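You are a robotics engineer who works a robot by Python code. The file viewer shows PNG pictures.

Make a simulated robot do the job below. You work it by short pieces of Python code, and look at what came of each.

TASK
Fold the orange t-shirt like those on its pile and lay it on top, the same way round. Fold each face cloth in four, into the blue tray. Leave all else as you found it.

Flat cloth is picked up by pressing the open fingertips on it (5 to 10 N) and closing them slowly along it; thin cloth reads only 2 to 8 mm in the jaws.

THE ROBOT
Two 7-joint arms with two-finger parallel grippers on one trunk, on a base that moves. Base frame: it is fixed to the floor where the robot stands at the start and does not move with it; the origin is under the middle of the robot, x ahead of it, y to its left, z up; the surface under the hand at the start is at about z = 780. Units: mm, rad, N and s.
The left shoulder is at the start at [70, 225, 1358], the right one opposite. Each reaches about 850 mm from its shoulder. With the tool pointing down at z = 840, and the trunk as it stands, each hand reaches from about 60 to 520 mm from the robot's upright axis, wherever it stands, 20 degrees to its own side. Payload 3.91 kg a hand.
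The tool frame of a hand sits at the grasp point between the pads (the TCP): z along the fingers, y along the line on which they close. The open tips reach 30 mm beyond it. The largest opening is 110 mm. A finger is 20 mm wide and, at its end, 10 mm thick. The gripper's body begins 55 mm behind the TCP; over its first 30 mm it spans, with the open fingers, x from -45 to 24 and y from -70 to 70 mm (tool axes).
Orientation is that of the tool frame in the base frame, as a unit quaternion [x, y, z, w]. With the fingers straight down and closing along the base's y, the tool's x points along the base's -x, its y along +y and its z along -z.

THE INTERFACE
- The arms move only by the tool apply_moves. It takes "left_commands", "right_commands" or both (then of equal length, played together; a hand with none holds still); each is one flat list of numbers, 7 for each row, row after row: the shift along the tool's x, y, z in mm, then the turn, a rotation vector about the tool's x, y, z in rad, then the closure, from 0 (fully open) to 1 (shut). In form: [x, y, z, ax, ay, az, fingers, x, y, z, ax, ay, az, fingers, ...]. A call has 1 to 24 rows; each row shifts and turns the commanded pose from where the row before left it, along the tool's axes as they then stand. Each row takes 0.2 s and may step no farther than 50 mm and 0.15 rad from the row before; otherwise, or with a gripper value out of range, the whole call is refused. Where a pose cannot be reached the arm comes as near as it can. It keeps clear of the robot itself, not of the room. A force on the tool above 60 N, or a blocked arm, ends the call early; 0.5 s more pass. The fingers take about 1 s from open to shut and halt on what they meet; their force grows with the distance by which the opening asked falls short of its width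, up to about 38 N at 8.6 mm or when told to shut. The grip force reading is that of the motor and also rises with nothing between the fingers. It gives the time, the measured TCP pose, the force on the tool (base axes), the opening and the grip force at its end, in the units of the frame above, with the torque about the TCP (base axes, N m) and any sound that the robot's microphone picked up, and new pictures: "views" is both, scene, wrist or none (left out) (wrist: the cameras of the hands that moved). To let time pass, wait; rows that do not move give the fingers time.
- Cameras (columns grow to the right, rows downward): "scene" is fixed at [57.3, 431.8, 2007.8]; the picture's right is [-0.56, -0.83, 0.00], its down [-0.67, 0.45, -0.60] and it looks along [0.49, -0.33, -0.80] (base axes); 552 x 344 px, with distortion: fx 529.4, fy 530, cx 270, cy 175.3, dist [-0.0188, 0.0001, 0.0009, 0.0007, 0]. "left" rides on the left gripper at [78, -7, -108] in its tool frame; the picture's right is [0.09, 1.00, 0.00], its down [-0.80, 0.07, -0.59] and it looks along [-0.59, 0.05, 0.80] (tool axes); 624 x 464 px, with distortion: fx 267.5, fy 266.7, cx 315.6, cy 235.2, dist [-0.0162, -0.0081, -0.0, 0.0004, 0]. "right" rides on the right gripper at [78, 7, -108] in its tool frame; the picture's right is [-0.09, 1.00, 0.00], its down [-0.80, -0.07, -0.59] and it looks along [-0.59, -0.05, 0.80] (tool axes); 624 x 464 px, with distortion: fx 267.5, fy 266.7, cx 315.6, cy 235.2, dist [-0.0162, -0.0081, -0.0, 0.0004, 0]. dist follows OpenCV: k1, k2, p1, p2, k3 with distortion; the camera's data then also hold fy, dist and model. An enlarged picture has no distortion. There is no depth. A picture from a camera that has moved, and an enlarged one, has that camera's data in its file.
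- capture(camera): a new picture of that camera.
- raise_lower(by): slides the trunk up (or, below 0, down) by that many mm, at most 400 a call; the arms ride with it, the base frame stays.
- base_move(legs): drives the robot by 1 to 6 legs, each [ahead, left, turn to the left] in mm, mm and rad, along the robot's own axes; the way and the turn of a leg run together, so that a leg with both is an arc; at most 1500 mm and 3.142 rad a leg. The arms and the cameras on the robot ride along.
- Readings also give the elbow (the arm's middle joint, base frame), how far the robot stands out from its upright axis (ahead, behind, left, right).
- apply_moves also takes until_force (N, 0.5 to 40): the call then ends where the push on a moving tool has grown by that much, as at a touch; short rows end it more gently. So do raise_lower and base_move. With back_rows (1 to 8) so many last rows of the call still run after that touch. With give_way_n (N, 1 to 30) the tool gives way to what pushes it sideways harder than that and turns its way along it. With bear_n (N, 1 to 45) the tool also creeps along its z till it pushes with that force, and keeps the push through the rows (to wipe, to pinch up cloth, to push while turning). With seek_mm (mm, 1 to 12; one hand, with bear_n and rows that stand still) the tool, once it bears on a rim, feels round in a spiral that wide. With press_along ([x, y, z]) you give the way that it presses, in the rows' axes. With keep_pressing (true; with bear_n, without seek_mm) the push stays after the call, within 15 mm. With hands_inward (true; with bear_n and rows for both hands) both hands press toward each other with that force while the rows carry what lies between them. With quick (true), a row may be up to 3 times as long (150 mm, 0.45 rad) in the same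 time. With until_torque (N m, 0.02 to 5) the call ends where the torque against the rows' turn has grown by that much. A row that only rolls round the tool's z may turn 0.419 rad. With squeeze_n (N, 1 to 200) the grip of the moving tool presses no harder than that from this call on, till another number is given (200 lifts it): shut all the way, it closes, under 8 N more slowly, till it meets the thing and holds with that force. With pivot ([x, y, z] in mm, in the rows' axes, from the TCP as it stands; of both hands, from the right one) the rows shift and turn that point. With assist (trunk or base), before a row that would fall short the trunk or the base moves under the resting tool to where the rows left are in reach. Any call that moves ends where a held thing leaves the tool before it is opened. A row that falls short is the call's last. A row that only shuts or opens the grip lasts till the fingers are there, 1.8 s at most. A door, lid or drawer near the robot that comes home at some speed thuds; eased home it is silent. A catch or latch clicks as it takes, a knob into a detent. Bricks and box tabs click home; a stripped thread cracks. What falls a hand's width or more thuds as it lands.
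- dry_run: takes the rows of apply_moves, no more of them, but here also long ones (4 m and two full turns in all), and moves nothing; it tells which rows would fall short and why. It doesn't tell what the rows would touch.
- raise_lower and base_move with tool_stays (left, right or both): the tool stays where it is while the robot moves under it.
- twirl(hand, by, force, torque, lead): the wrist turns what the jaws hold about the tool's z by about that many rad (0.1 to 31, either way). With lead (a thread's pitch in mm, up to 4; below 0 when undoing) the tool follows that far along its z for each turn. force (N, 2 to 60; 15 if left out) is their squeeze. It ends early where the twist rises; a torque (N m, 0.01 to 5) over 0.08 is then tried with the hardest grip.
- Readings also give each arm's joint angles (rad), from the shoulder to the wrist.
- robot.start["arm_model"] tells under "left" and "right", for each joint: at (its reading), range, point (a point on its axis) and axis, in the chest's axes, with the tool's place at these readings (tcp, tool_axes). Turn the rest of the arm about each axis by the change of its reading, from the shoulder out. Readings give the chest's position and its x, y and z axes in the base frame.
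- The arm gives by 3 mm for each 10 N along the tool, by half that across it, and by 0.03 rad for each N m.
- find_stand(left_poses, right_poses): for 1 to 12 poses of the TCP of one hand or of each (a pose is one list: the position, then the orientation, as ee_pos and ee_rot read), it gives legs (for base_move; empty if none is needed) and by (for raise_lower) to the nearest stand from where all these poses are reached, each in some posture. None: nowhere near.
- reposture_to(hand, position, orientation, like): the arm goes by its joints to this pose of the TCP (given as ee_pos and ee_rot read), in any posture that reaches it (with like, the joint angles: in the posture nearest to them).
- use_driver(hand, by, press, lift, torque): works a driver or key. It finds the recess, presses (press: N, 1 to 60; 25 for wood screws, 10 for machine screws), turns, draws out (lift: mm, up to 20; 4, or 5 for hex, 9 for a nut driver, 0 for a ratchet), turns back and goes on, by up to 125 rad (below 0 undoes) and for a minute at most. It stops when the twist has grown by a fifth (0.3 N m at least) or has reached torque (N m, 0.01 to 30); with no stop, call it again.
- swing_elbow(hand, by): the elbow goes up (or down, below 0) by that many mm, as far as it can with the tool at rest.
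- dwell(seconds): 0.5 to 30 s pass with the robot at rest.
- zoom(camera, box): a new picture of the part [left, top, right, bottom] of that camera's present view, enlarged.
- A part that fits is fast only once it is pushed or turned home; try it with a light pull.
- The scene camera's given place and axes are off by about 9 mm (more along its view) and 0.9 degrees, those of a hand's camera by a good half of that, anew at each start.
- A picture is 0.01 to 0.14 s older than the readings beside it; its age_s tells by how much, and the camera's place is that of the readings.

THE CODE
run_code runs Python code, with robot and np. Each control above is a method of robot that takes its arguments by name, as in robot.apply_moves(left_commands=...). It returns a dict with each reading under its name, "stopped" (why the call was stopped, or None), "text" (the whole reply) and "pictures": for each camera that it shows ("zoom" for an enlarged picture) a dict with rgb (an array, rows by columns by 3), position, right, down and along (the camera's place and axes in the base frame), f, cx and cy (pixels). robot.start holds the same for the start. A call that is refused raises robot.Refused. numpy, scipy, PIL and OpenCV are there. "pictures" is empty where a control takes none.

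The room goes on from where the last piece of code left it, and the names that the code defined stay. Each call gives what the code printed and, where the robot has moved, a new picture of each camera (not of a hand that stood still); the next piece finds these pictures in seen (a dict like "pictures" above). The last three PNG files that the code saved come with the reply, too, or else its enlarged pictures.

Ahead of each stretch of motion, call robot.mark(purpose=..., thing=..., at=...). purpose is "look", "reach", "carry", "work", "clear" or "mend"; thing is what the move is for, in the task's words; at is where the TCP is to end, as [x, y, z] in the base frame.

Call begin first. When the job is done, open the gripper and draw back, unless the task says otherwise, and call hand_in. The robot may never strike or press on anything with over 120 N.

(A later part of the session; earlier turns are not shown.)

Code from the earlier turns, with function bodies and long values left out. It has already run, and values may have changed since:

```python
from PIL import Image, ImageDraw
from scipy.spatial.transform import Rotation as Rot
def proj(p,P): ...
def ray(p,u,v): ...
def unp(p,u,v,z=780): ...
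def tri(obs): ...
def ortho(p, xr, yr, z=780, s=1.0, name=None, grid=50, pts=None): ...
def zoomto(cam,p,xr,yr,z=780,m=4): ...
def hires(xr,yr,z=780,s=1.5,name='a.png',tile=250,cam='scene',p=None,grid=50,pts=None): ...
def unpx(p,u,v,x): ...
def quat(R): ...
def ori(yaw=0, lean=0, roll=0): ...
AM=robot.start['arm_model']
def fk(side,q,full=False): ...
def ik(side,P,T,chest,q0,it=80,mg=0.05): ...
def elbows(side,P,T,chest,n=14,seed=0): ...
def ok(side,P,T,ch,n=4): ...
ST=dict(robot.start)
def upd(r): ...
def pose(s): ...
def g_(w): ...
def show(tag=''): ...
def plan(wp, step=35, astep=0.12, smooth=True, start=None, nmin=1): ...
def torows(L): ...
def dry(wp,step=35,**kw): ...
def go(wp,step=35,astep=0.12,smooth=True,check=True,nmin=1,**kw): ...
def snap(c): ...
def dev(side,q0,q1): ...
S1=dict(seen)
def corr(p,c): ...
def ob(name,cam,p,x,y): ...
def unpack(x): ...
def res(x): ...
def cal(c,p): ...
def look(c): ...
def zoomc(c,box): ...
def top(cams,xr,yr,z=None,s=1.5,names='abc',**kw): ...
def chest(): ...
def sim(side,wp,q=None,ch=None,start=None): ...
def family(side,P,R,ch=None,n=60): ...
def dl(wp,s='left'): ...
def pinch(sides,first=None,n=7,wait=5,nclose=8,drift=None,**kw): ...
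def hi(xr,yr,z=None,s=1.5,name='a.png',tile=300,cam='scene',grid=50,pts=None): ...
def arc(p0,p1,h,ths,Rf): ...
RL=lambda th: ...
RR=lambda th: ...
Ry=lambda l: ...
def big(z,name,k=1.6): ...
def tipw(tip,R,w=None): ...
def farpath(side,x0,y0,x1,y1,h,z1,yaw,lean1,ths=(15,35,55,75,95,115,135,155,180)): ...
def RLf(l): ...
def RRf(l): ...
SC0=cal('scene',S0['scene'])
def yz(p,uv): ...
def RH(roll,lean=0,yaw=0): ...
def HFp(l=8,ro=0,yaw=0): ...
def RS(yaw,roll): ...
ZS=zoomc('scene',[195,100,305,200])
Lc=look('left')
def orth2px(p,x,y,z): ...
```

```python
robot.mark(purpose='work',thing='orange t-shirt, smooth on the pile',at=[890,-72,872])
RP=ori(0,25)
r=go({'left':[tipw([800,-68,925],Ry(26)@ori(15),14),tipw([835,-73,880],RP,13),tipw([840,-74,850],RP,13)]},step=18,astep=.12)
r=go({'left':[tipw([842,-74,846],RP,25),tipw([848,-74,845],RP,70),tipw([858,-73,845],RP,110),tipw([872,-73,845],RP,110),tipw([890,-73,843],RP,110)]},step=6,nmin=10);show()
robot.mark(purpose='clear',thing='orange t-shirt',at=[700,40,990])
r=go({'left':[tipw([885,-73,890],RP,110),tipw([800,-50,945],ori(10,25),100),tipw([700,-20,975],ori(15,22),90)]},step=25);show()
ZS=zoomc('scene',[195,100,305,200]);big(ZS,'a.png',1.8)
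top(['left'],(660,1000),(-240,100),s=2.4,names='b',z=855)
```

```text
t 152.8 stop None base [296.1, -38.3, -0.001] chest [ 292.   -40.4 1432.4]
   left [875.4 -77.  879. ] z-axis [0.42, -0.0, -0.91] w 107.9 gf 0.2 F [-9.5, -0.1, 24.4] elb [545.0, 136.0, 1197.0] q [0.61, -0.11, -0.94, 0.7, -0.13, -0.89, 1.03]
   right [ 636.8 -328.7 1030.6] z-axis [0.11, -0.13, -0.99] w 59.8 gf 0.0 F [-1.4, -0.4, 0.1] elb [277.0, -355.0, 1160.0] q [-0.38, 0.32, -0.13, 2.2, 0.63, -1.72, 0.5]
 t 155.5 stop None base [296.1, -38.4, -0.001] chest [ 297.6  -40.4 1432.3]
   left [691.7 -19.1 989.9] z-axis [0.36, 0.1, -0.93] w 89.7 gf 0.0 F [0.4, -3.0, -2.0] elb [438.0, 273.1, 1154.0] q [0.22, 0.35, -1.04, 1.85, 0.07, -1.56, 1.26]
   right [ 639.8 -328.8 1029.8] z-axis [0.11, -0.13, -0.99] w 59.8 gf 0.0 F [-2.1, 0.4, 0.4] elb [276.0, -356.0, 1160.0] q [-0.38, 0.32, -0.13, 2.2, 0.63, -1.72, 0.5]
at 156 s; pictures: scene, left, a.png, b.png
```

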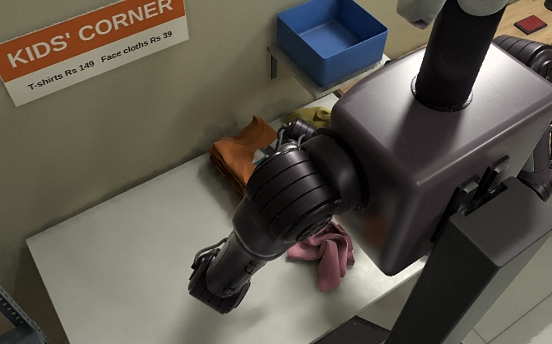

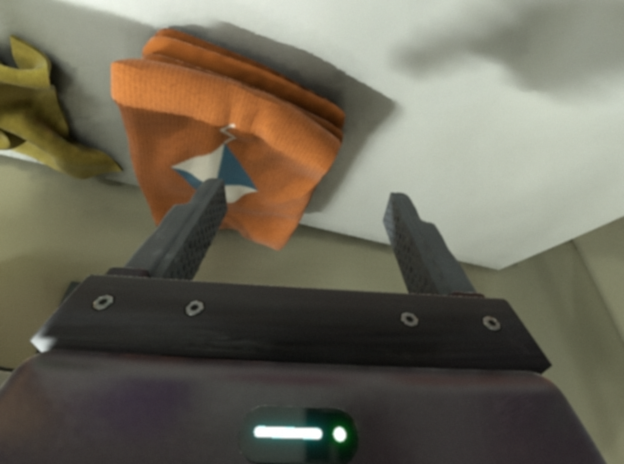

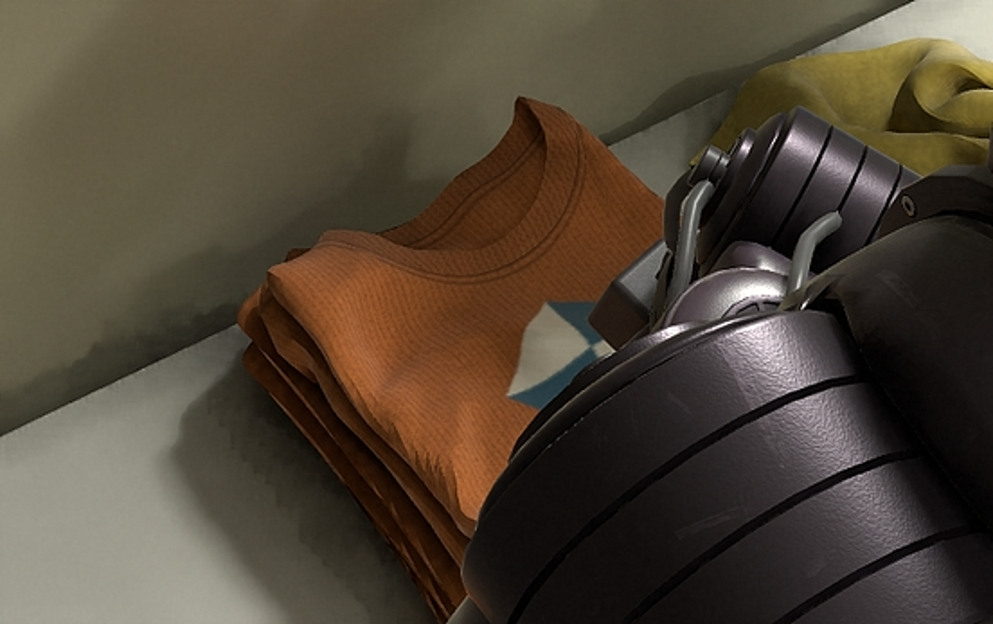

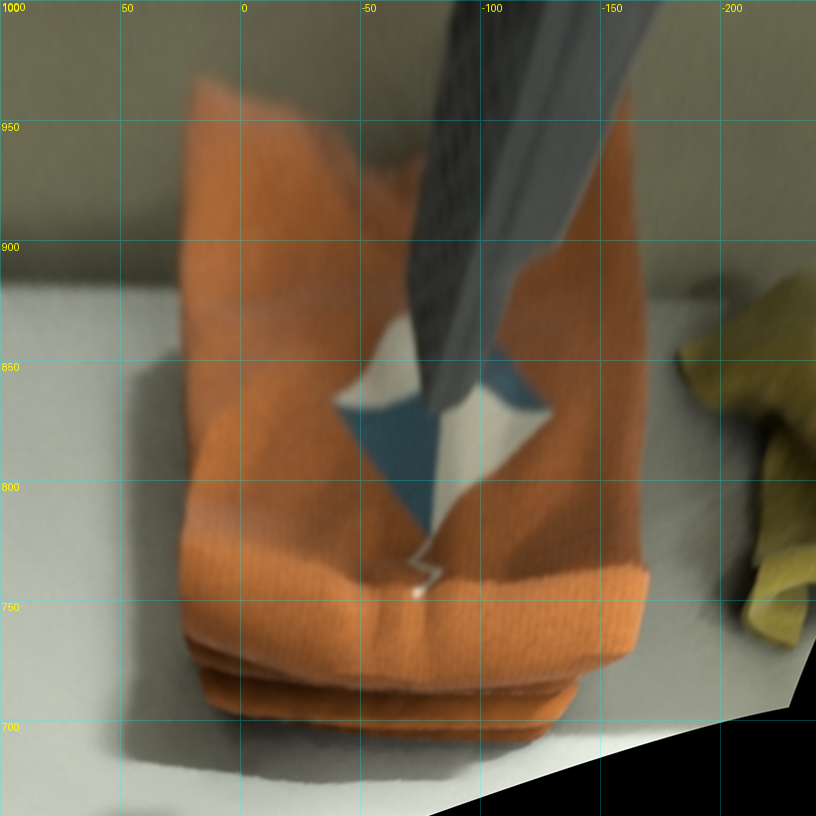

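```python
Sn=look('scene')
a=ortho(SC0,(650,1020),(-250,120),z=800,s=2,name='a.png');b=ortho(Sn,(650,1020),(-250,120),z=800,s=2,name='b.png')
Image.fromarray(np.hstack([np.array(Image.open('a.png')),np.array(Image.open('b.png'))])).save('a.png')
ortho(cal('right',S1['right']),(650,850),(-250,120),z=790,s=2,name='b.png');ortho(look('left'),(650,850),(-250,120),z=790,s=2,name='c.png')
Image.fromarray(np.vstack([np.array(Image.open('b.png')),np.array(Image.open('c.png'))])).save('b.png')
big(zoomc('left',[90,10,390,260]),'c.png',1.7)
```

```text
at 156 s; pictures: a.png, b.png, c.png
```

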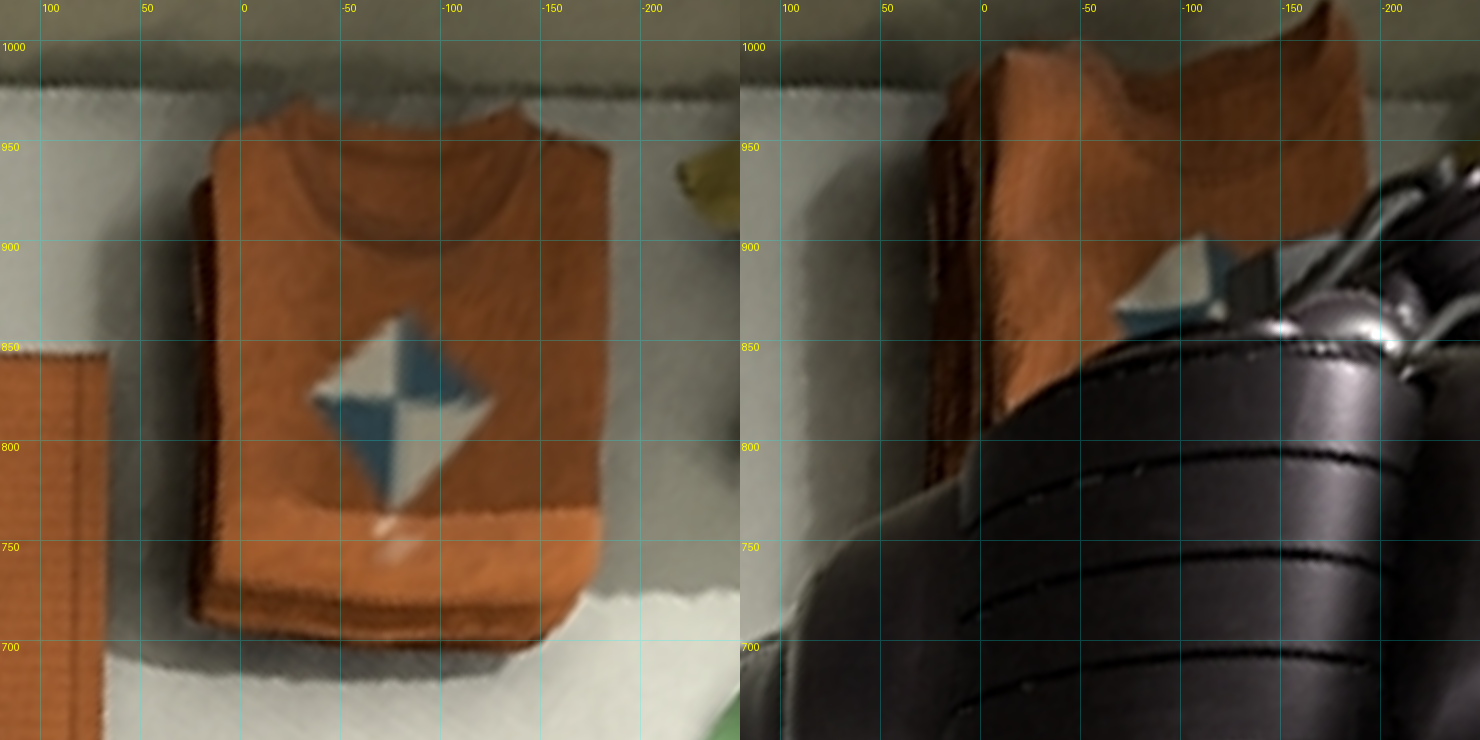

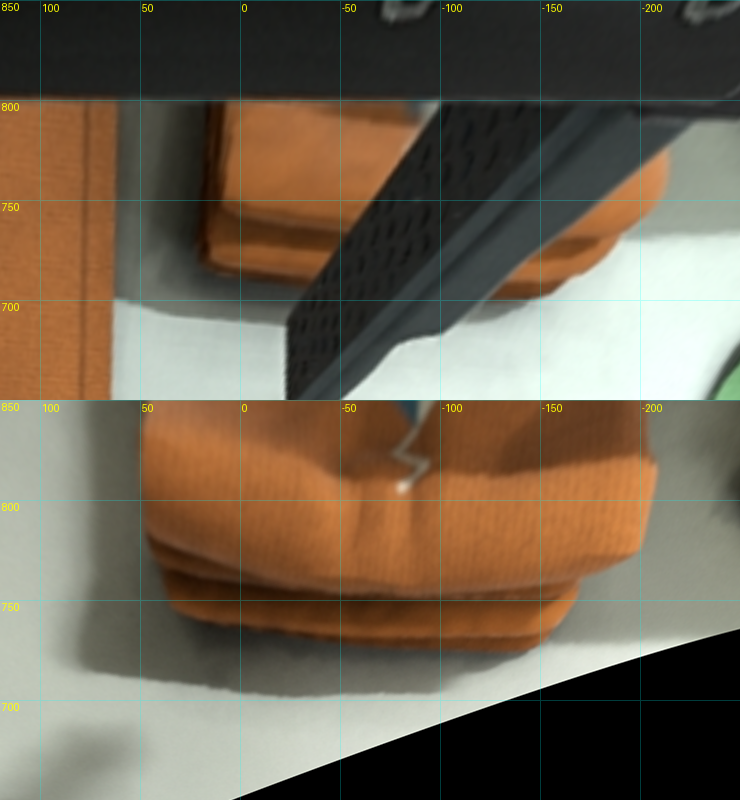

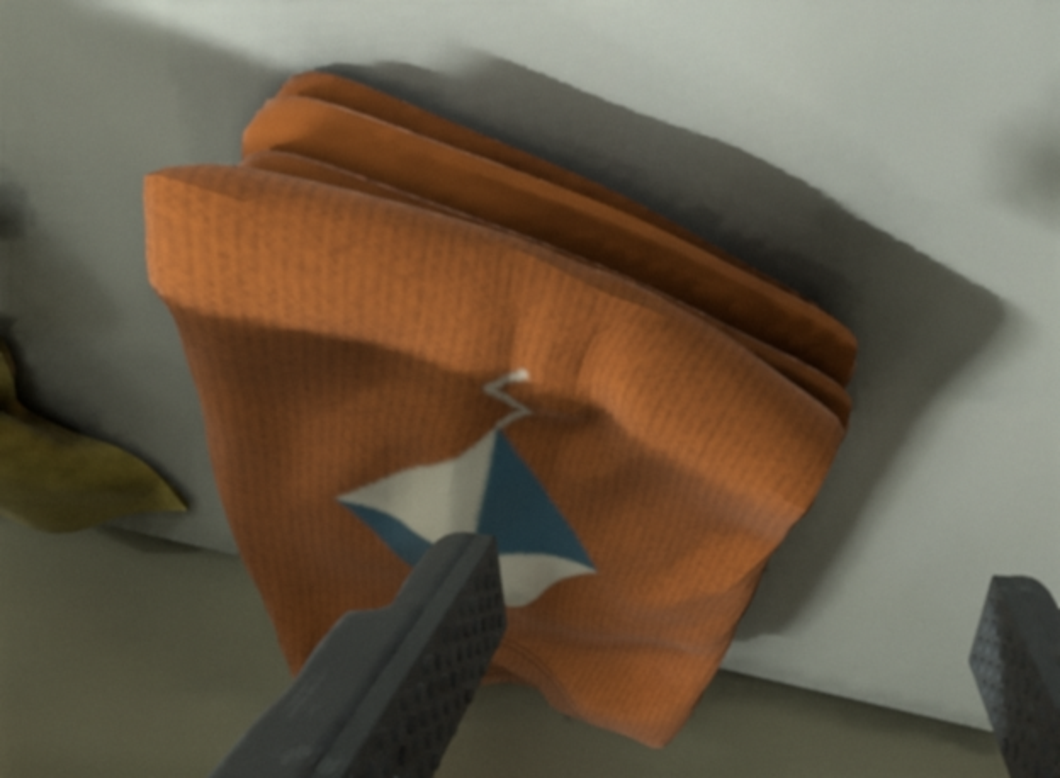

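```python
robot.mark(purpose='reach',thing='pink face cloth',at=[496,0,990])
r=upd(robot.base_move(legs=[[-195,10,0]]));show()
hi((340,1000),(-460,120),name='a.png',tile=300,z=790,s=1.7)
big(zoomc('left',[60,0,420,270]),'b.png',1.7)
big(zoomc('right',[100,0,460,270]),'c.png',1.7)
```

```text
t 157.7 stop None base [100.5, -30.2, -0.004] chest [ 102.6  -29.6 1432.3]
   left [497.6 -10.3 991. ] z-axis [0.36, 0.1, -0.93] w 89.7 gf 0.1 F [0.6, -1.5, -0.7] elb [247.0, 283.0, 1154.0] q [0.22, 0.35, -1.04, 1.85, 0.07, -1.57, 1.26]
   right [ 444.  -319.9 1030.3] z-axis [0.11, -0.13, -0.98] w 59.8 gf 0.0 F [-1.2, 1.3, -0.4] elb [81.0, -345.0, 1159.9] q [-0.38, 0.32, -0.13, 2.2, 0.63, -1.72, 0.5]
at 158 s; pictures: scene, right, left, a.png, b.png, c.png
```

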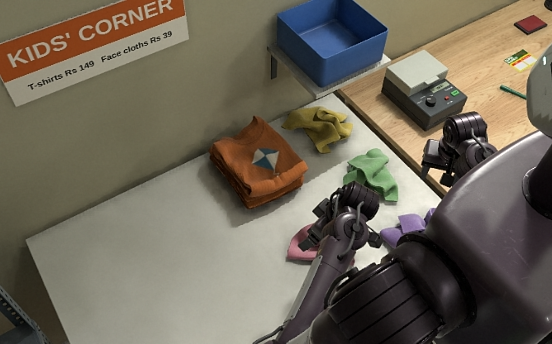

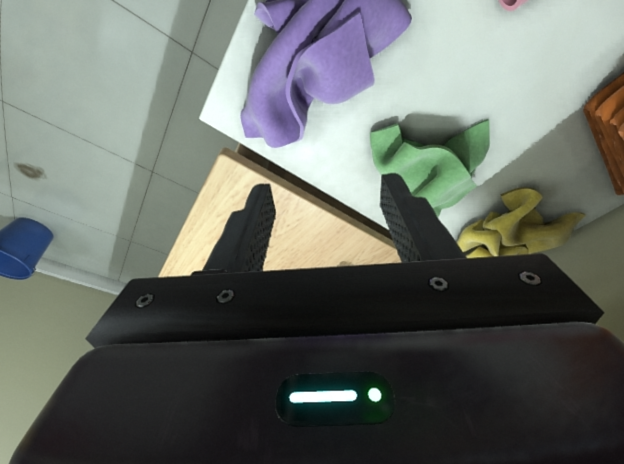

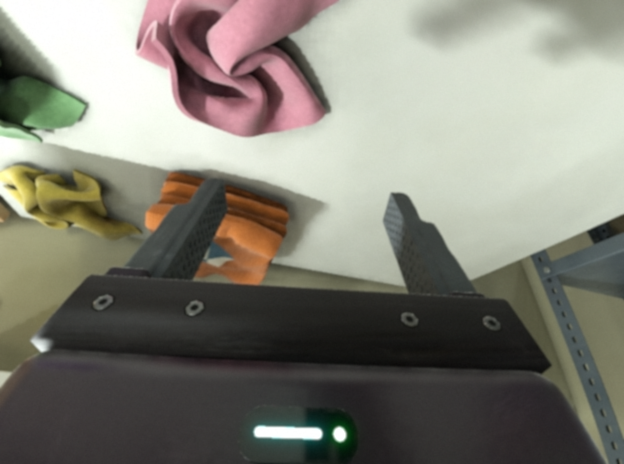

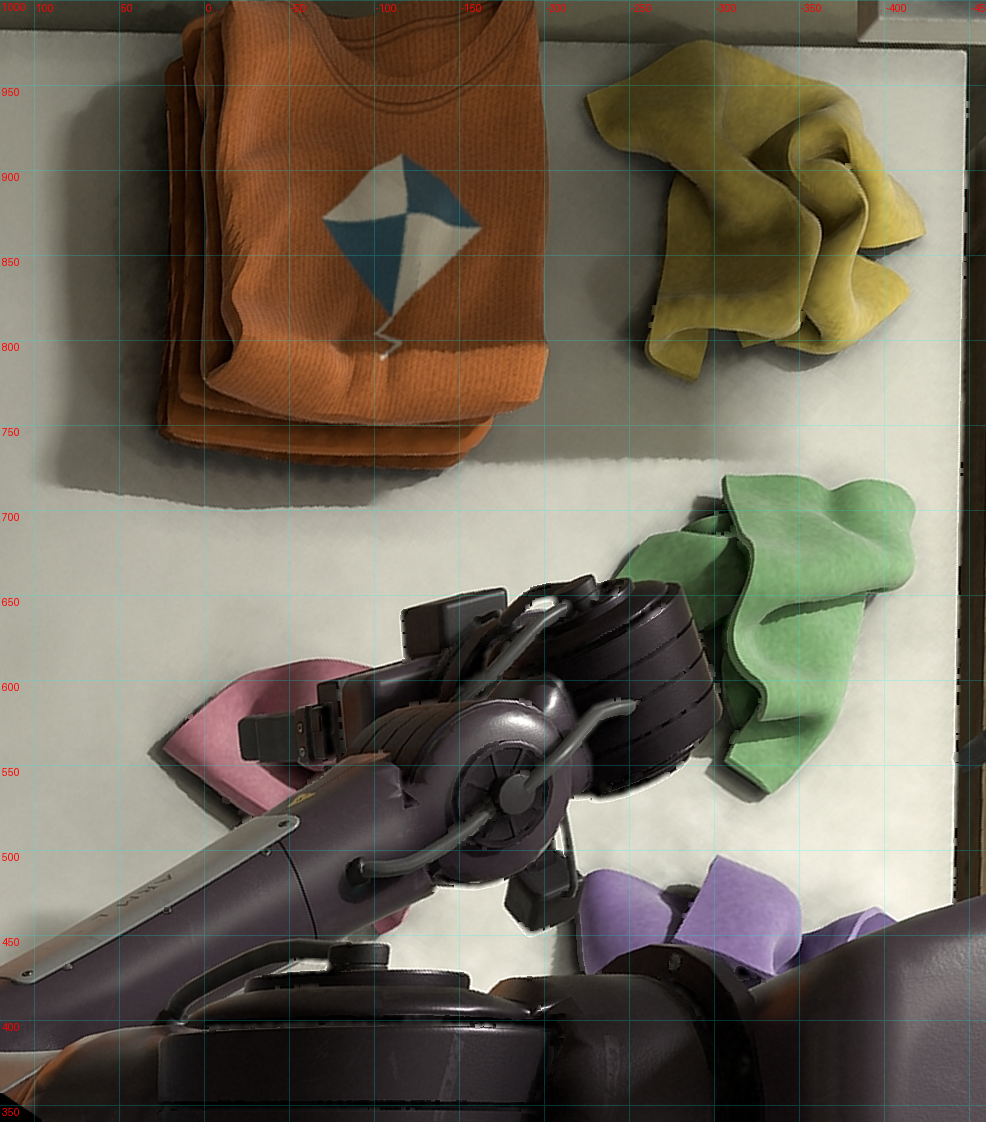

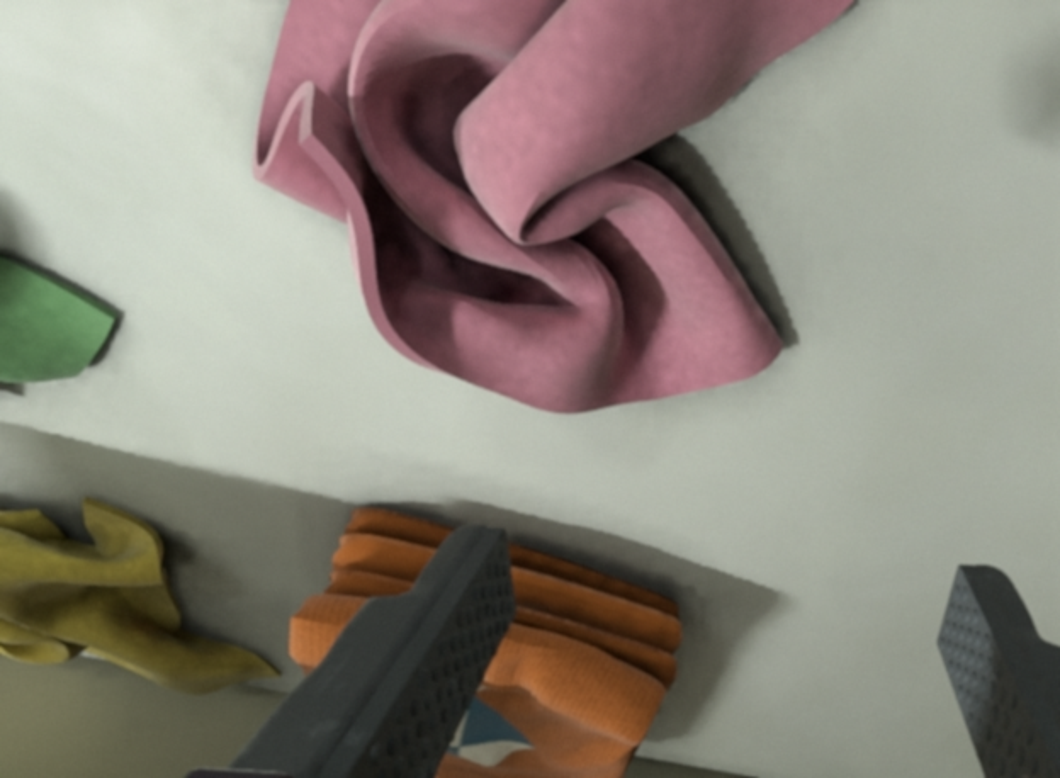

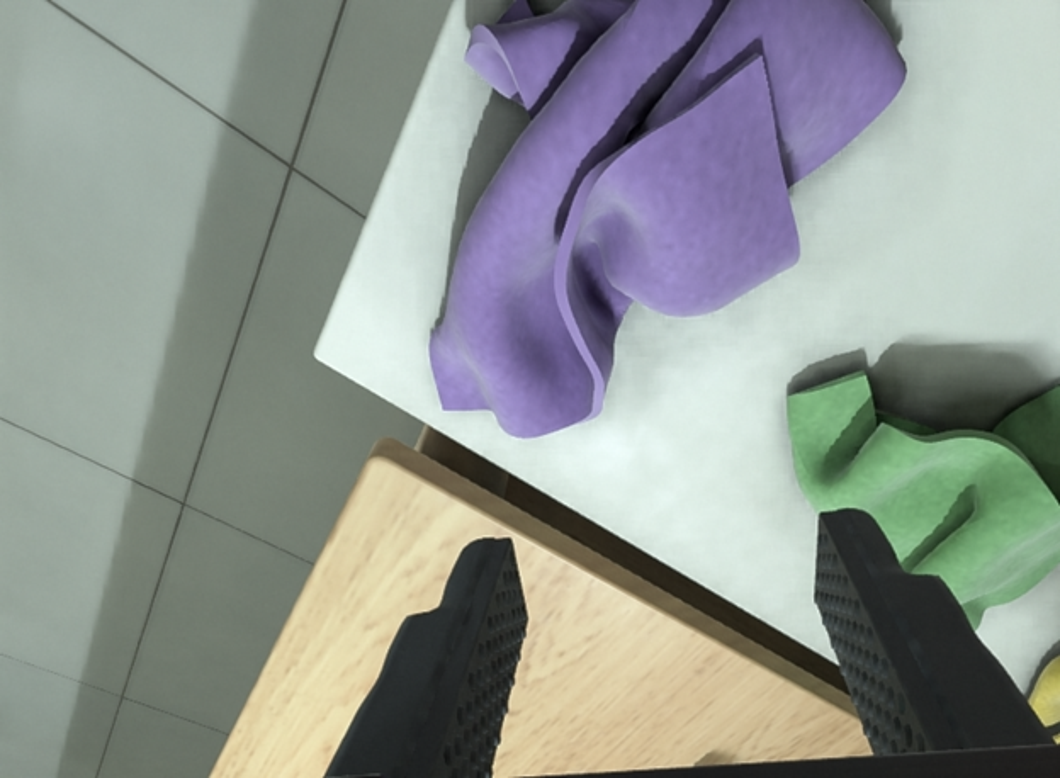

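```python
robot.mark(purpose='reach',thing='pink face cloth, corner',at=[449,-6,865])
wl=[tipw([465,-8,890],ori(20,8),56),tipw([449,-6,835],ori(22),46)]
print(dry({'left':wl+[tipw([449,-6,783],ori(22),46)]}))
r=go({'left':wl},step=25);show()
top(['left'],(360,640),(-200,120),s=3,names='a',z=786)
```

```text
every row is in reach
 t 159.3 stop None base [100.6, -30.2, -0.004] chest [ 104.3  -30.4 1432.3]
   left [449.9  -7.1 864.5] z-axis [0.0, 0.0, -1.0] w 46.3 gf 0.0 F [-0.4, -1.2, -2.0] elb [164.0, 203.0, 1132.0] q [-0.08, 0.06, -0.62, 1.52, -0.02, -1.41, 1.04]
   right [ 445.3 -320.5 1029.7] z-axis [0.11, -0.13, -0.99] w 59.8 gf 0.0 F [-1.1, 1.2, -0.9] elb [81.0, -345.0, 1159.9] q [-0.38, 0.32, -0.13, 2.2, 0.63, -1.72, 0.5]
at 159 s; pictures: scene, left, a.png
```

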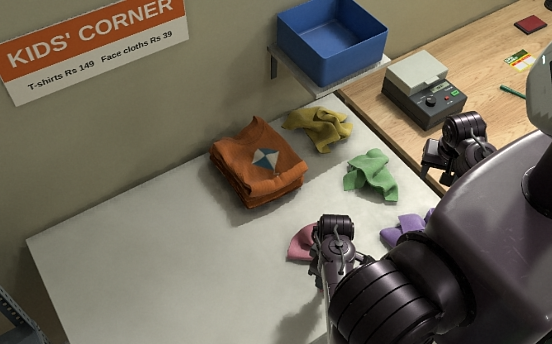

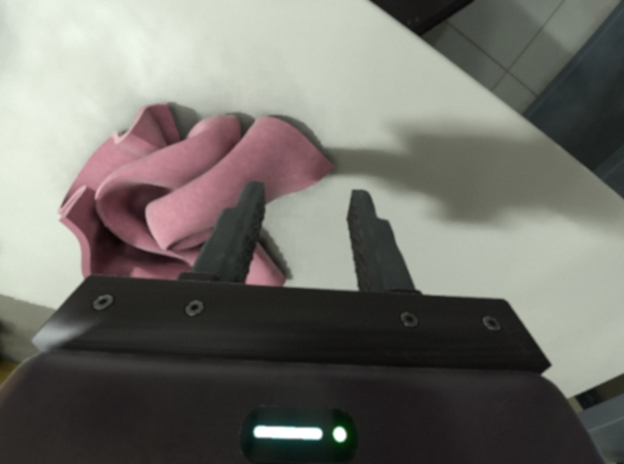

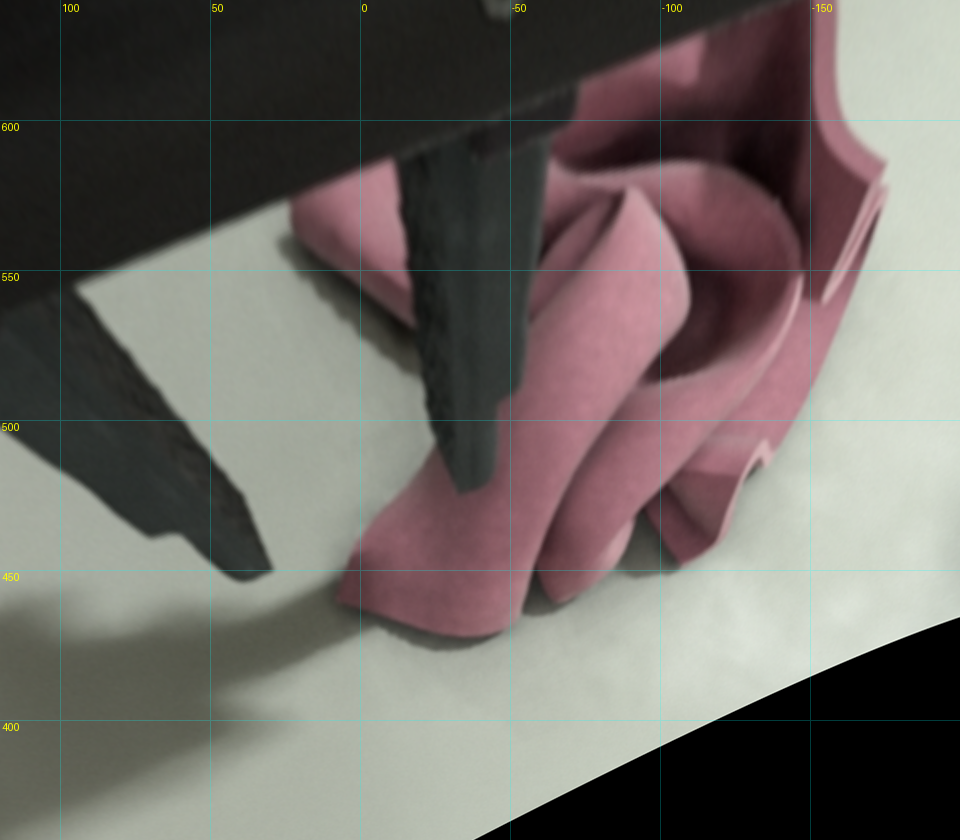

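```python
def tilt(R,b,deg):
    # tip the tool so that the finger on the -b side is lower (fingers point toward +b)
    b=np.array([b[0],b[1],0.]);b/=np.linalg.norm(b);ax=np.cross([0,0,-1],b)
    return Rot.from_rotvec(ax*np.radians(deg)).as_matrix()@R
def edgepose(c,b,yaw,w=40,out=5,deg=3,z=790):
    b=np.array([b[0],b[1],0.]);b/=np.linalg.norm(b)
    return tipw(np.array([c[0],c[1],z])+b*((w+4)/2-out),tilt(ori(yaw),b,deg),w),b
def edgegrab(spec,n=6):
    # spec: {side:(c,b,yaw,w)}
    E={s:edgepose(*v) for s,v in spec.items()}
    go({s:[E[s][0]] for s in E},step=15)
    return pinch(list(E),first={s:[0,0,-5] for s in E},drift={s:E[s][1]*(spec[s][3]/2-1) for s in E},wait=3,nclose=5,n=n)
robot.mark(purpose='reach',thing='pink face cloth, corner',at=[452,-26,813])
r=edgegrab({'left':((440,8),(0.35,-0.94),21,40)});show()
big(zoomc('left',[180,60,440,300]),'a.png',1.3)
```

```text
t 162.7 stop None base [100.6, -30.2, -0.004] chest [ 102.8  -29.8 1432.3]
   left [452.6 -23.5 813.4] z-axis [0.02, -0.05, -1.0] w 2.9 gf 23.4 F [-2.7, -0.8, 6.2] elb [176.0, 185.0, 1132.0] q [-0.04, 0.0, -0.61, 1.3, -0.03, -1.22, 1.0]
   right [ 444.5 -320.  1030.1] z-axis [0.11, -0.13, -0.98] w 59.8 gf 0.1 F [-1.3, 0.2, -0.3] elb [82.0, -345.0, 1160.0] q [-0.38, 0.32, -0.13, 2.2, 0.63, -1.72, 0.5]
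at 163 s; pictures: scene, left, a.png
```

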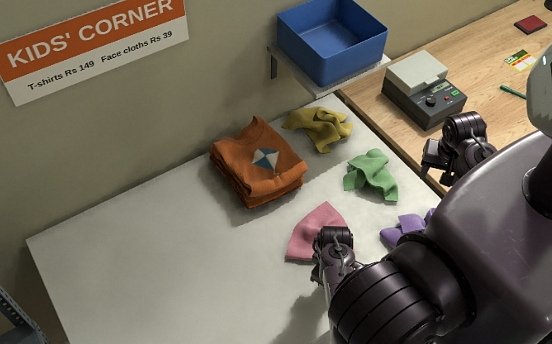

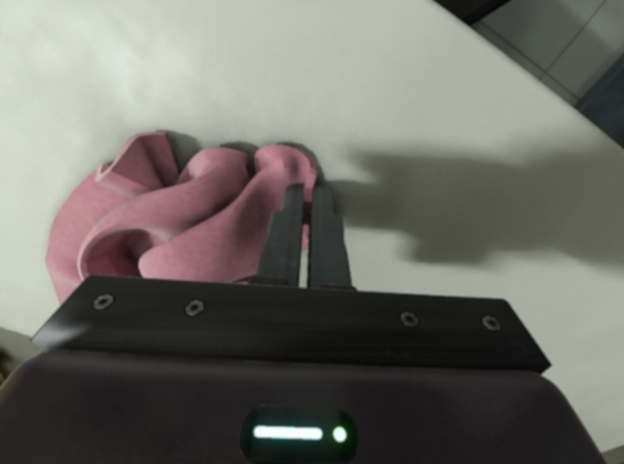

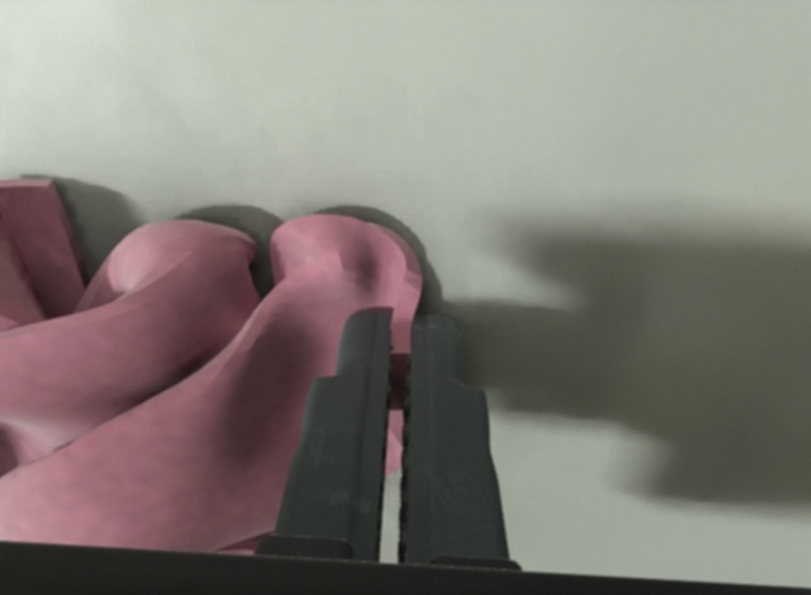

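```python
robot.mark(purpose='carry',thing='pink face cloth, shake out by its corner',at=[540,40,1190])
wl=[tipw([465,-25,880],ori(30,5)),tipw([500,-10,1020],Ry(15)@ori(55)),tipw([540,40,1165],Ry(30)@ori(90))]
wr=[([450,-310,1030],Rot.from_euler('x',5,degrees=True).as_matrix()@ori(-40,10),55),([465,-290,1030],Rot.from_euler('x',25,degrees=True).as_matrix()@ori(-10,10),50),([480,-260,1030],Rot.from_euler('z',70,degrees=True).as_matrix()@ori(0,45),50)]
print(dry({'left':wl,'right':wr}))
for p_,q,e,el in sim('right',wr)[::4]: print(p_,np.round(q,2).tolist(),round(e),el)
```

```text
right hand would fall short: row 4, 5, 6, 7, 8, 16, 18, 19, 20, 21 (row 4: the arm would meet the robot's body; short by 5.0 mm and 0.122 rad; another posture of the arm reaches the last pose; with assist the robot looks for a place from which the rows are in reach)
[ 444.5 -320.  1030.1] [-0.38, 0.32, -0.13, 2.2, 0.63, -1.72, 0.51] 0 [  83.3 -349.5 1159.3]
[ 457.7 -299.7 1030. ] [-0.3, -0.19, 0.2, 2.17, 0.51, -1.73, -0.28] 0 [ 102.7 -202.9 1144.1]
[ 467.1 -286.5 1030. ] [-0.11, -0.4, 0.44, 2.09, 0.56, -1.87, -0.96] 0 [ 156.5 -147.4 1152.6]
[ 473.8 -275.  1030. ] [-0.07, -0.4, 0.44, 2.05, 0.86, -1.92, -1.7] 0 [ 168.5 -147.5 1152.3]
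[ 478.6 -265.4 1030. ] [-0.02, -0.4, 0.49, 1.98, 0.96, -2.01, -2.3] 2 [ 183.4 -148.3 1152.3]
at 163 s; pictures: scene
```

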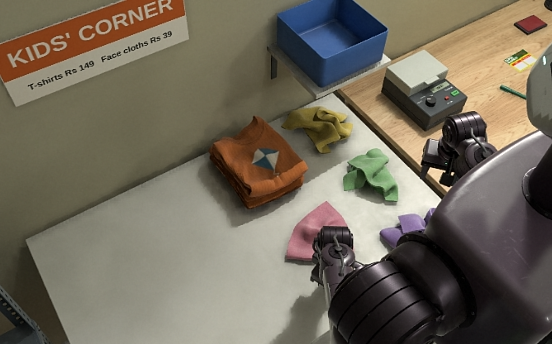

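```python
r=go({'left':wl},step=30);show()
ZS=zoomc('scene',[200,160,380,320]);big(ZS,'a.png',1.8)
```

```text
t 165.9 stop None base [100.6, -30.2, -0.004] chest [ 104.8  -29.3 1432.5]
   left [ 523.9   39.3 1188.2] z-axis [0.49, 0.0, -0.87] w 2.6 gf 37.8 F [-1.3, -2.2, -2.3] elb [289.0, 315.0, 1182.0] q [0.39, 0.46, -0.93, 2.3, 0.52, -1.89, 2.07]
   right [ 445.1 -319.6 1029.9] z-axis [0.11, -0.13, -0.98] w 59.8 gf 0.0 F [-1.1, 0.8, 0.9] elb [81.0, -345.0, 1160.0] q [-0.38, 0.32, -0.13, 2.2, 0.63, -1.72, 0.5]
at 166 s; pictures: scene, left, a.png
```

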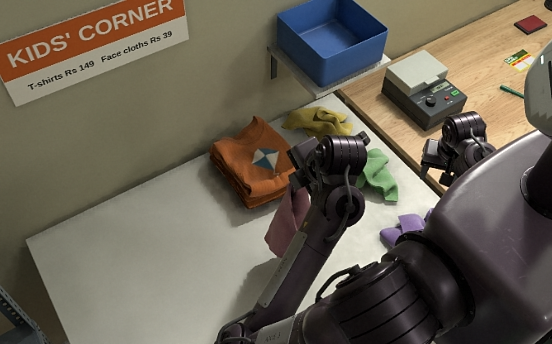

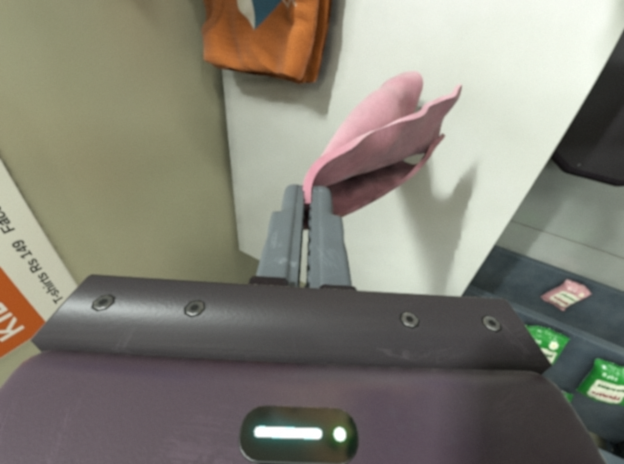

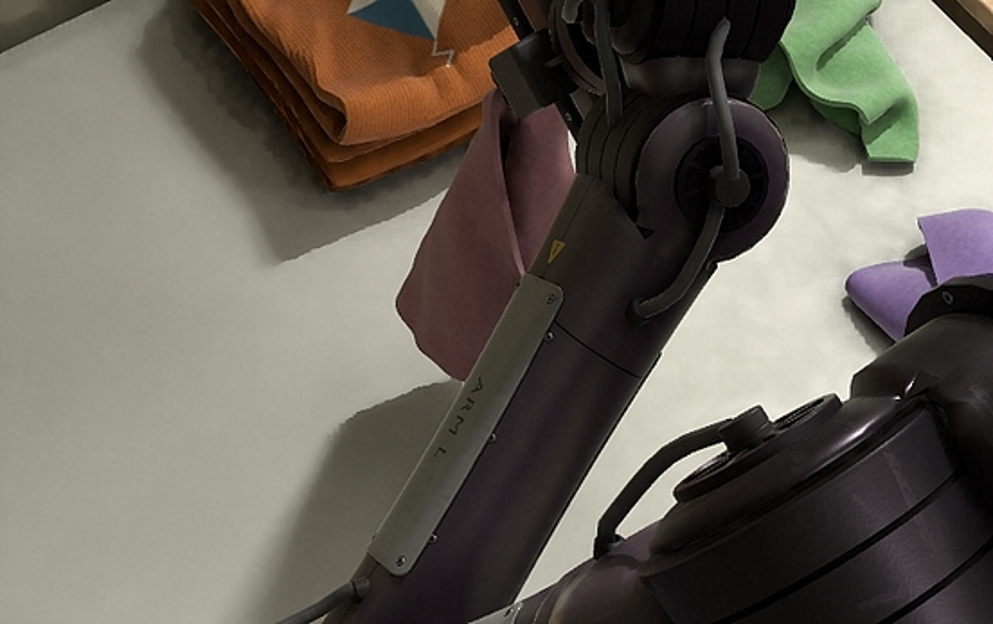

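```python
def Rz(d): return Rot.from_euler('z',d,degrees=True).as_matrix()
def Rx(d): return Rot.from_euler('x',d,degrees=True).as_matrix()
def level(az,down,up=True):
    # fingers point to azimuth az (deg from +x toward +y), 'down' deg below level; camera on top
    z=np.array([np.cos(np.radians(az))*np.cos(np.radians(down)),np.sin(np.radians(az))*np.cos(np.radians(down)),-np.sin(np.radians(down))])
    x=np.array([0,0,1.])-z*z[2];x/=np.linalg.norm(x)
    if not up:x=-x
    return np.array([x,np.cross(z,x),z]).T
Lc=look('left');tipL=pose('left')[0]+30*pose('left')[1][:,2]
def atdist(p,uv,P,d):
    v=ray(p,*uv);v/=np.linalg.norm(v);o=np.array(p['position'])-P;b=o@v;t=-b+np.sqrt(b*b-o@o+d*d);return np.array(p['position'])+t*v
for d in (230,260): print(d,atdist(Lc,(460,88),tipL,d),atdist(Lc,(443,135),tipL,d),atdist(Lc,(410,73),tipL,d),atdist(Lc,(420,115),tipL,d*.8))
for az,dn in ((60,15),(70,20),(80,20)):
    wr=[tipw([470,-260,975],Rx(35)@ori(-85),50),tipw([510,-150,935],level(az,dn),44)]
    wl=[tipw([570,50,1167],Rz(17)@Ry(30)@ori(90)),tipw([600,60,1170],Rz(35)@Ry(30)@ori(90))]
    print(az,dry({'left':wl,'right':wr})[:300])
    for p_,q,e,el in sim('right',wr)[-1:]: print(p_,np.round(q,2).tolist(),round(e),el)
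```

```text
230 [495.3 -11.7 942.1] [496.2  36.9 936.1] [549.1 -18.1 939.7] [520.2  13.4 980.9]
260 [497.3  -9.1 910.1] [498.2  43.7 905.3] [556.  -16.2 908.7] [524.1  17.8 955.8]
60 left hand would fall short: row 13, 14, 15, 16 (row 13: joint 6 at its end (1 is at the shoulder); short by 4.0 mm and 0.035 rad; another posture of the arm reaches the last pose; with assist the robot looks for a place from which the rows are in reach)
right hand would fall short: row 7, 8, 9, 10, 
[ 495.5 -175.1  942.8] [0.51, -0.4, 1.35, 1.07, 1.35, -2.01, -0.48] 38 [ 314.8 -157.2 1187.6]
70 left hand would fall short: row 13, 14, 15 (row 13: joint 6 at its end (1 is at the shoulder); short by 4.0 mm and 0.035 rad; another posture of the arm reaches the last pose; with assist the robot looks for a place from which the rows are in reach)
right hand would fall short: row 6, 7, 8, 9, 10, 1
[ 500.4 -176.5  945.3] [0.45, -0.4, 1.11, 1.13, 1.26, -2.01, -0.3] 34 [ 302.3 -155.7 1181.2]
80 left hand would fall short: row 12, 13, 14 (row 12: joint 6 at its end (1 is at the shoulder); short by 6.0 mm and 0.052 rad; another posture of the arm reaches the last pose; with assist the robot looks for a place from which the rows are in reach)
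right hand would fall short: row 7, 8, 9, 10, 11, 
[ 505.1 -177.8  945.3] [0.44, -0.4, 1.06, 1.14, 0.92, -2.01, -0.02] 29 [ 300.8 -155.3 1180.6]
at 170 s; pictures: scene
```

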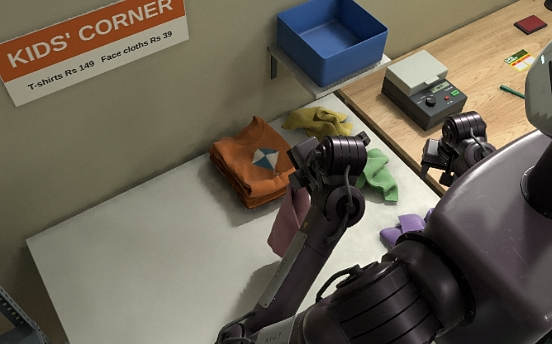

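```python
def fam2(side,P,R,ch=None,n=25):
    ch=chest() if ch is None else np.array(ch,float);rng=np.random.default_rng(1);out=[];lo,hi=np.array(AM[side]['range']).T
    for i in range(n):
        q0=np.array([0,0.3,0,1.5,0,-0.5,0])+rng.normal(0,1,7)*np.array([.5,.3,.6,.5,.7,.9,1.8])
        q,e,a,el=ik(side,P,R,ch,np.clip(q0,lo+.06,hi-.06),it=50)
        if e<2 and a<.02 and q[1]>-.15 and all(np.abs(q-o[1]).max()>.35 for o in out): out.append((el,q))
    out.sort(key=lambda o:-np.minimum(o[1]-lo,hi-o[1]).min());return out
for az,dn,up in ((30,20,True),(60,20,True),(30,20,False),(60,20,False),(10,30,False)):
    w=tipw([540,-50,915],level(az,dn,up));print(az,dn,up)
    for el,q in fam2('right',w[0],w[1])[:3]: print('   ',el,np.round(q,2).tolist())
```

```text
30 20 True
    [ 255.3 -412.  1188.9] [0.33, 0.61, -1.63, 1.53, 0.79, -0.19, -2.41]
    [ 331.6 -392.8 1217.2] [0.68, 0.53, -2.14, 1.48, 1.02, -0.41, -2.15]
    [ 176.3 -397.3 1166.6] [-0.02, 0.55, -1.11, 1.57, 0.5, -0.03, -2.68]
60 20 True
    [ 273.7 -447.9 1224. ] [0.45, 0.76, -1.49, 1.47, 0.2, 0.28, -2.44]
    [ 350.2 -428.9 1262.5] [0.85, 0.67, -2.15, 1.43, 0.64, 0.16, -2.09]
    [ 203.8 -421.8 1183.1] [0.07, 0.63, -0.86, 1.47, -0.25, 0.27, -2.8]
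30 20 False
    [ 181.5 -399.4 1167.9] [0.0, 0.56, -1.15, 1.56, 0.52, -0.04, 0.48]
    [ 122.7 -364.1 1155.8] [-0.23, 0.41, -0.77, 1.59, 0.26, 0.04, 0.24]
    [  54.8 -232.1 1156.4] [-0.47, -0.07, -0.15, 1.58, -0.34, 0.02, -0.29]
60 20 False
    [ 202.8 -421.1 1182.5] [0.07, 0.63, -0.85, 1.47, -0.26, 0.27, 0.33]
    [ 141.9 -288.5 1134.9] [-0.17, 0.11, -0.02, 1.36, -0.97, -0.06, -0.26]
10 30 False
    [ 142.5 -329.8 1142.2] [-0.14, 0.3, -1.01, 1.6, 0.74, -0.34, 0.27]
    [ 328.5 -359.3 1197.3] [0.62, 0.41, -2.03, 1.53, 1.1, -0.86, 0.91]
    [  56.1 -232.4 1155.8] [-0.46, -0.05, -0.51, 1.64, 0.36, -0.15, -0.15]
at 170 s; pictures: none, as the robot has not moved
```

```python
wr=[tipw([470,-220,985],ori(-20,40),46),tipw([483,-85,937],level(15,18,False),44)]
wl=[tipw([565,20,1166],Rz(10)@Ry(33)@ori(90)),tipw([590,0,1167],Rz(20)@Ry(35)@ori(90))]
print(dry({'left':wl,'right':wr})[:600])
for p_,q,e,el in sim('right',wr)[-1:]: print(p_,np.round(q,2).tolist(),round(e),el)
robot.mark(purpose='reach',thing='pink face cloth, second corner',at=[455,-92,946])
r=go({'left':wl,'right':wr},step=28);show()
```

```text
right hand would fall short: row 10, 11, 12, 13 (row 10: joint 3, 7 at its end (1 is at the shoulder); short by 9.0 mm and 0.07 rad; another posture of the arm reaches the last pose; with assist the robot looks for a place from which the rows are in reach)
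[455.4 -92.4 946.3] [1.17, -0.0, -2.57, 1.77, -0.58, -1.78, 3.0] 31 [ 441.2 -244.7 1300. ]
Traceback (most recent call last):
  File "code79", line 7, in <module>
    r=go({'left':wl,'right':wr},step=28);show()
  File "code9", line 49, in go
    if 'every row is in reach' not in t: raise RuntimeError('dry run: '+t)
                                         ^^^^^^^^^^^^^^^^^^^^^^^^^^^^^^^^^
RuntimeError: dry run: right hand would fall short: row 10, 11, 12, 13 (row 10: joint 3, 7 at its end (1 is at the shoulder); short by 9.0 mm and 0.07 rad; another posture of the arm reaches the last pose; with assist the robot looks for a place from which the rows are in reach)
at 171 s; pictures: scene
```

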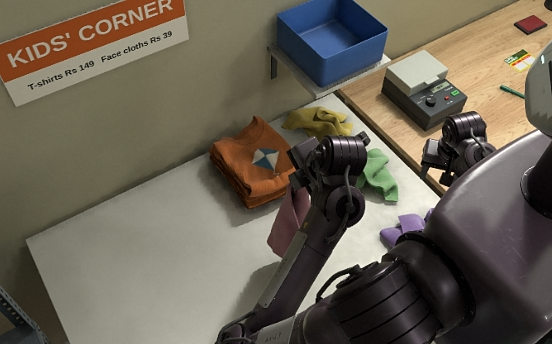

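```python
qc=np.array(ST['right_joint angles'])
for tip,az,dn in (([483,-85,937],15,18),([500,-100,940],25,20)):
    w=tipw(tip,level(az,dn,False));print(tip)
    for el,q in fam2('right',w[0],w[1],n=40)[:5]:
        print('   ',el,np.round(q,2).tolist(),np.round(dev('right',qc,q)))
```

```text
[483, -85, 937]
code5:27: RuntimeWarning: divide by zero encountered in scalar divide
  dq*=min(1,0.3/np.abs(dq).max());q=np.clip(q+dq,lo,hi)
    [  76.1 -366.3 1169.1] [-0.4, 0.43, -0.89, 1.71, 0.68, 0.06, 0.23] [70.  2.]
    [  10.3 -294.4 1181.4] [-0.63, 0.16, -0.49, 1.74, 0.27, 0.17, -0.05] [71. 11.]
    [ 146.2 -397.7 1168. ] [-0.12, 0.55, -1.28, 1.67, 0.97, -0.1, 0.42] [68.  0.]
    [ -13.  -216.9 1198.4] [-0.74, -0.12, -0.21, 1.75, -0.09, 0.18, -0.29] [72. 19.]
    [ 230.7 -402.2 1176. ] [0.24, 0.57, -1.77, 1.61, 1.25, -0.32, 0.61] [63.  0.]
[500, -100, 940]
    [ 157.2 -439.9 1194.3] [-0.09, 0.72, -1.19, 1.75, 0.7, -0.08, 0.49] [76.  0.]
    [  74.3 -393.6 1182.9] [-0.43, 0.52, -0.69, 1.78, 0.34, 0.04, 0.23] [73.  0.]
    [   2.4 -239.6 1184.4] [-0.67, -0.05, -0.09, 1.78, -0.34, 0.04, -0.25] [71. 14.]
    [ 358.1 -394.5 1241. ] [0.83, 0.52, -2.5, 1.64, 1.37, -0.6, 0.96] [98.  0.]
at 171 s; pictures: none, as the robot has not moved
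```

```python
w=tipw([475,-90,937],level(15,18,False));qt,e,a,el=ik('right',w[0],w[1],chest(),[-0.4,0.43,-0.89,1.71,0.68,0.06,0.23])
for u in np.linspace(0,1,6):
    p,T=fk('right',qc+(qt-qc)*u);print(p+chest()+30*T[:,2],np.round(T[:,2],2).tolist())
robot.mark(purpose='carry',thing='pink face cloth, second corner',at=[574,-6,1192])
r=go({'left':wl},step=28)
robot.mark(purpose='reach',thing='pink face cloth, second corner',at=[float(x) for x in w[0]])
r=upd(robot.reposture_to(hand='right',position=[float(x) for x in w[0]],orientation=quat(w[1]),like=[float(x) for x in qt]));show()
```

```text
[ 449.4 -324.  1001.9] [0.12, -0.13, -0.98]
[ 490.  -302.8  968.3] [0.33, -0.2, -0.92]
[ 518.  -265.8  944.9] [0.54, -0.19, -0.82]
[ 528.  -214.7  932. ] [0.73, -0.11, -0.68]
[ 514.9 -153.6  929.4] [0.86, 0.05, -0.5]
[475.  -89.9 937.1] [0.92, 0.25, -0.31]
 t 175.7 stop None base [100.6, -30.2, -0.004] chest [ 104.6  -29.4 1432.6]
   left [ 574.2   -5.9 1192. ] z-axis [0.54, 0.19, -0.82] w 2.6 gf 38.2 F [-0.6, -3.1, -4.4] elb [371.0, 274.0, 1221.0] q [0.73, 0.33, -1.17, 2.0, 0.45, -1.98, 2.59]
   right [447.4 -96.9 946.6] z-axis [0.92, 0.24, -0.31] w 59.8 gf 0.1 F [-0.2, -0.4, 2.4] elb [69.0, -369.0, 1174.0] q [-0.42, 0.45, -0.89, 1.73, 0.69, 0.06, 0.23]
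at 176 s; pictures: scene, right, left
```

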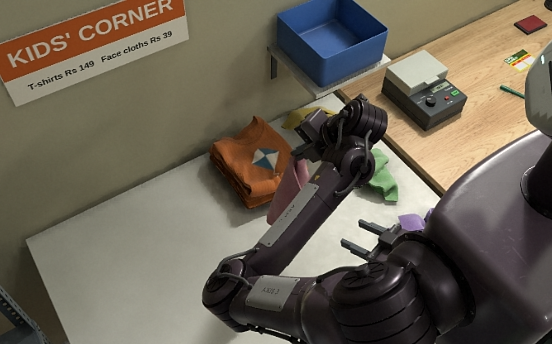

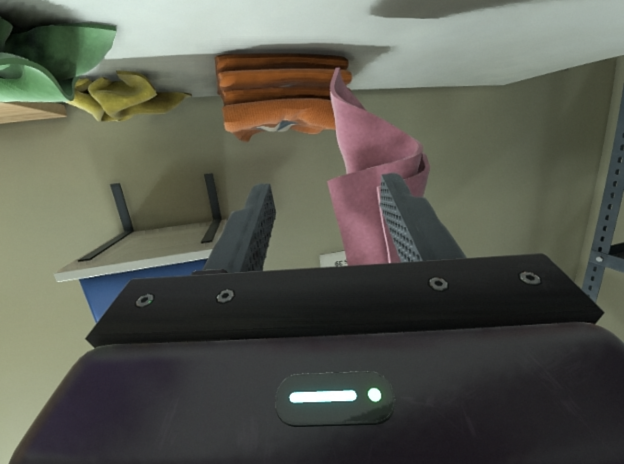

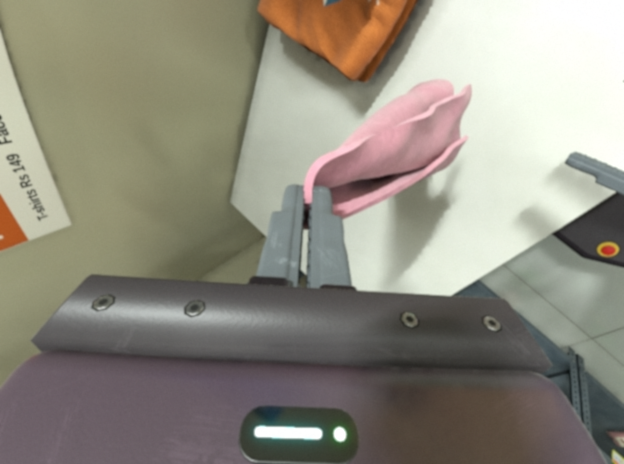

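```python
Lc=look('left');Rc=look('right')
ZL=zoomc('left',[300,50,500,220]);big(ZL,'a.png',1.5)
ZR=zoomc('right',[280,50,480,270]);big(ZR,'b.png',1.5)
tipL=pose('left')[0]+30*pose('left')[1][:,2]
def tri2(obs):
    P=tri(obs);return P,[round(float(np.linalg.norm(proj(p,P)-[u,v])),1) for p,u,v in obs]
B=tri2([(Lc,470,85),(Rc,328,181)]);D=tri2([(Lc,467,138),(Rc,378,187)]);print(B,D,np.linalg.norm(B[0]-tipL),np.linalg.norm(D[0]-tipL))
ZSH=zoomc('right',[40,160,260,330]);big(ZSH,'c.png',1.6)
```

```text
(array([580.4, -61.6, 940.4]), [2.2, 1.9]) (array([548.3, -23.5, 947.1]), [1.0, 1.0]) 235.46313407423332 225.6721591066524
at 179 s; pictures: a.png, b.png, c.png
```

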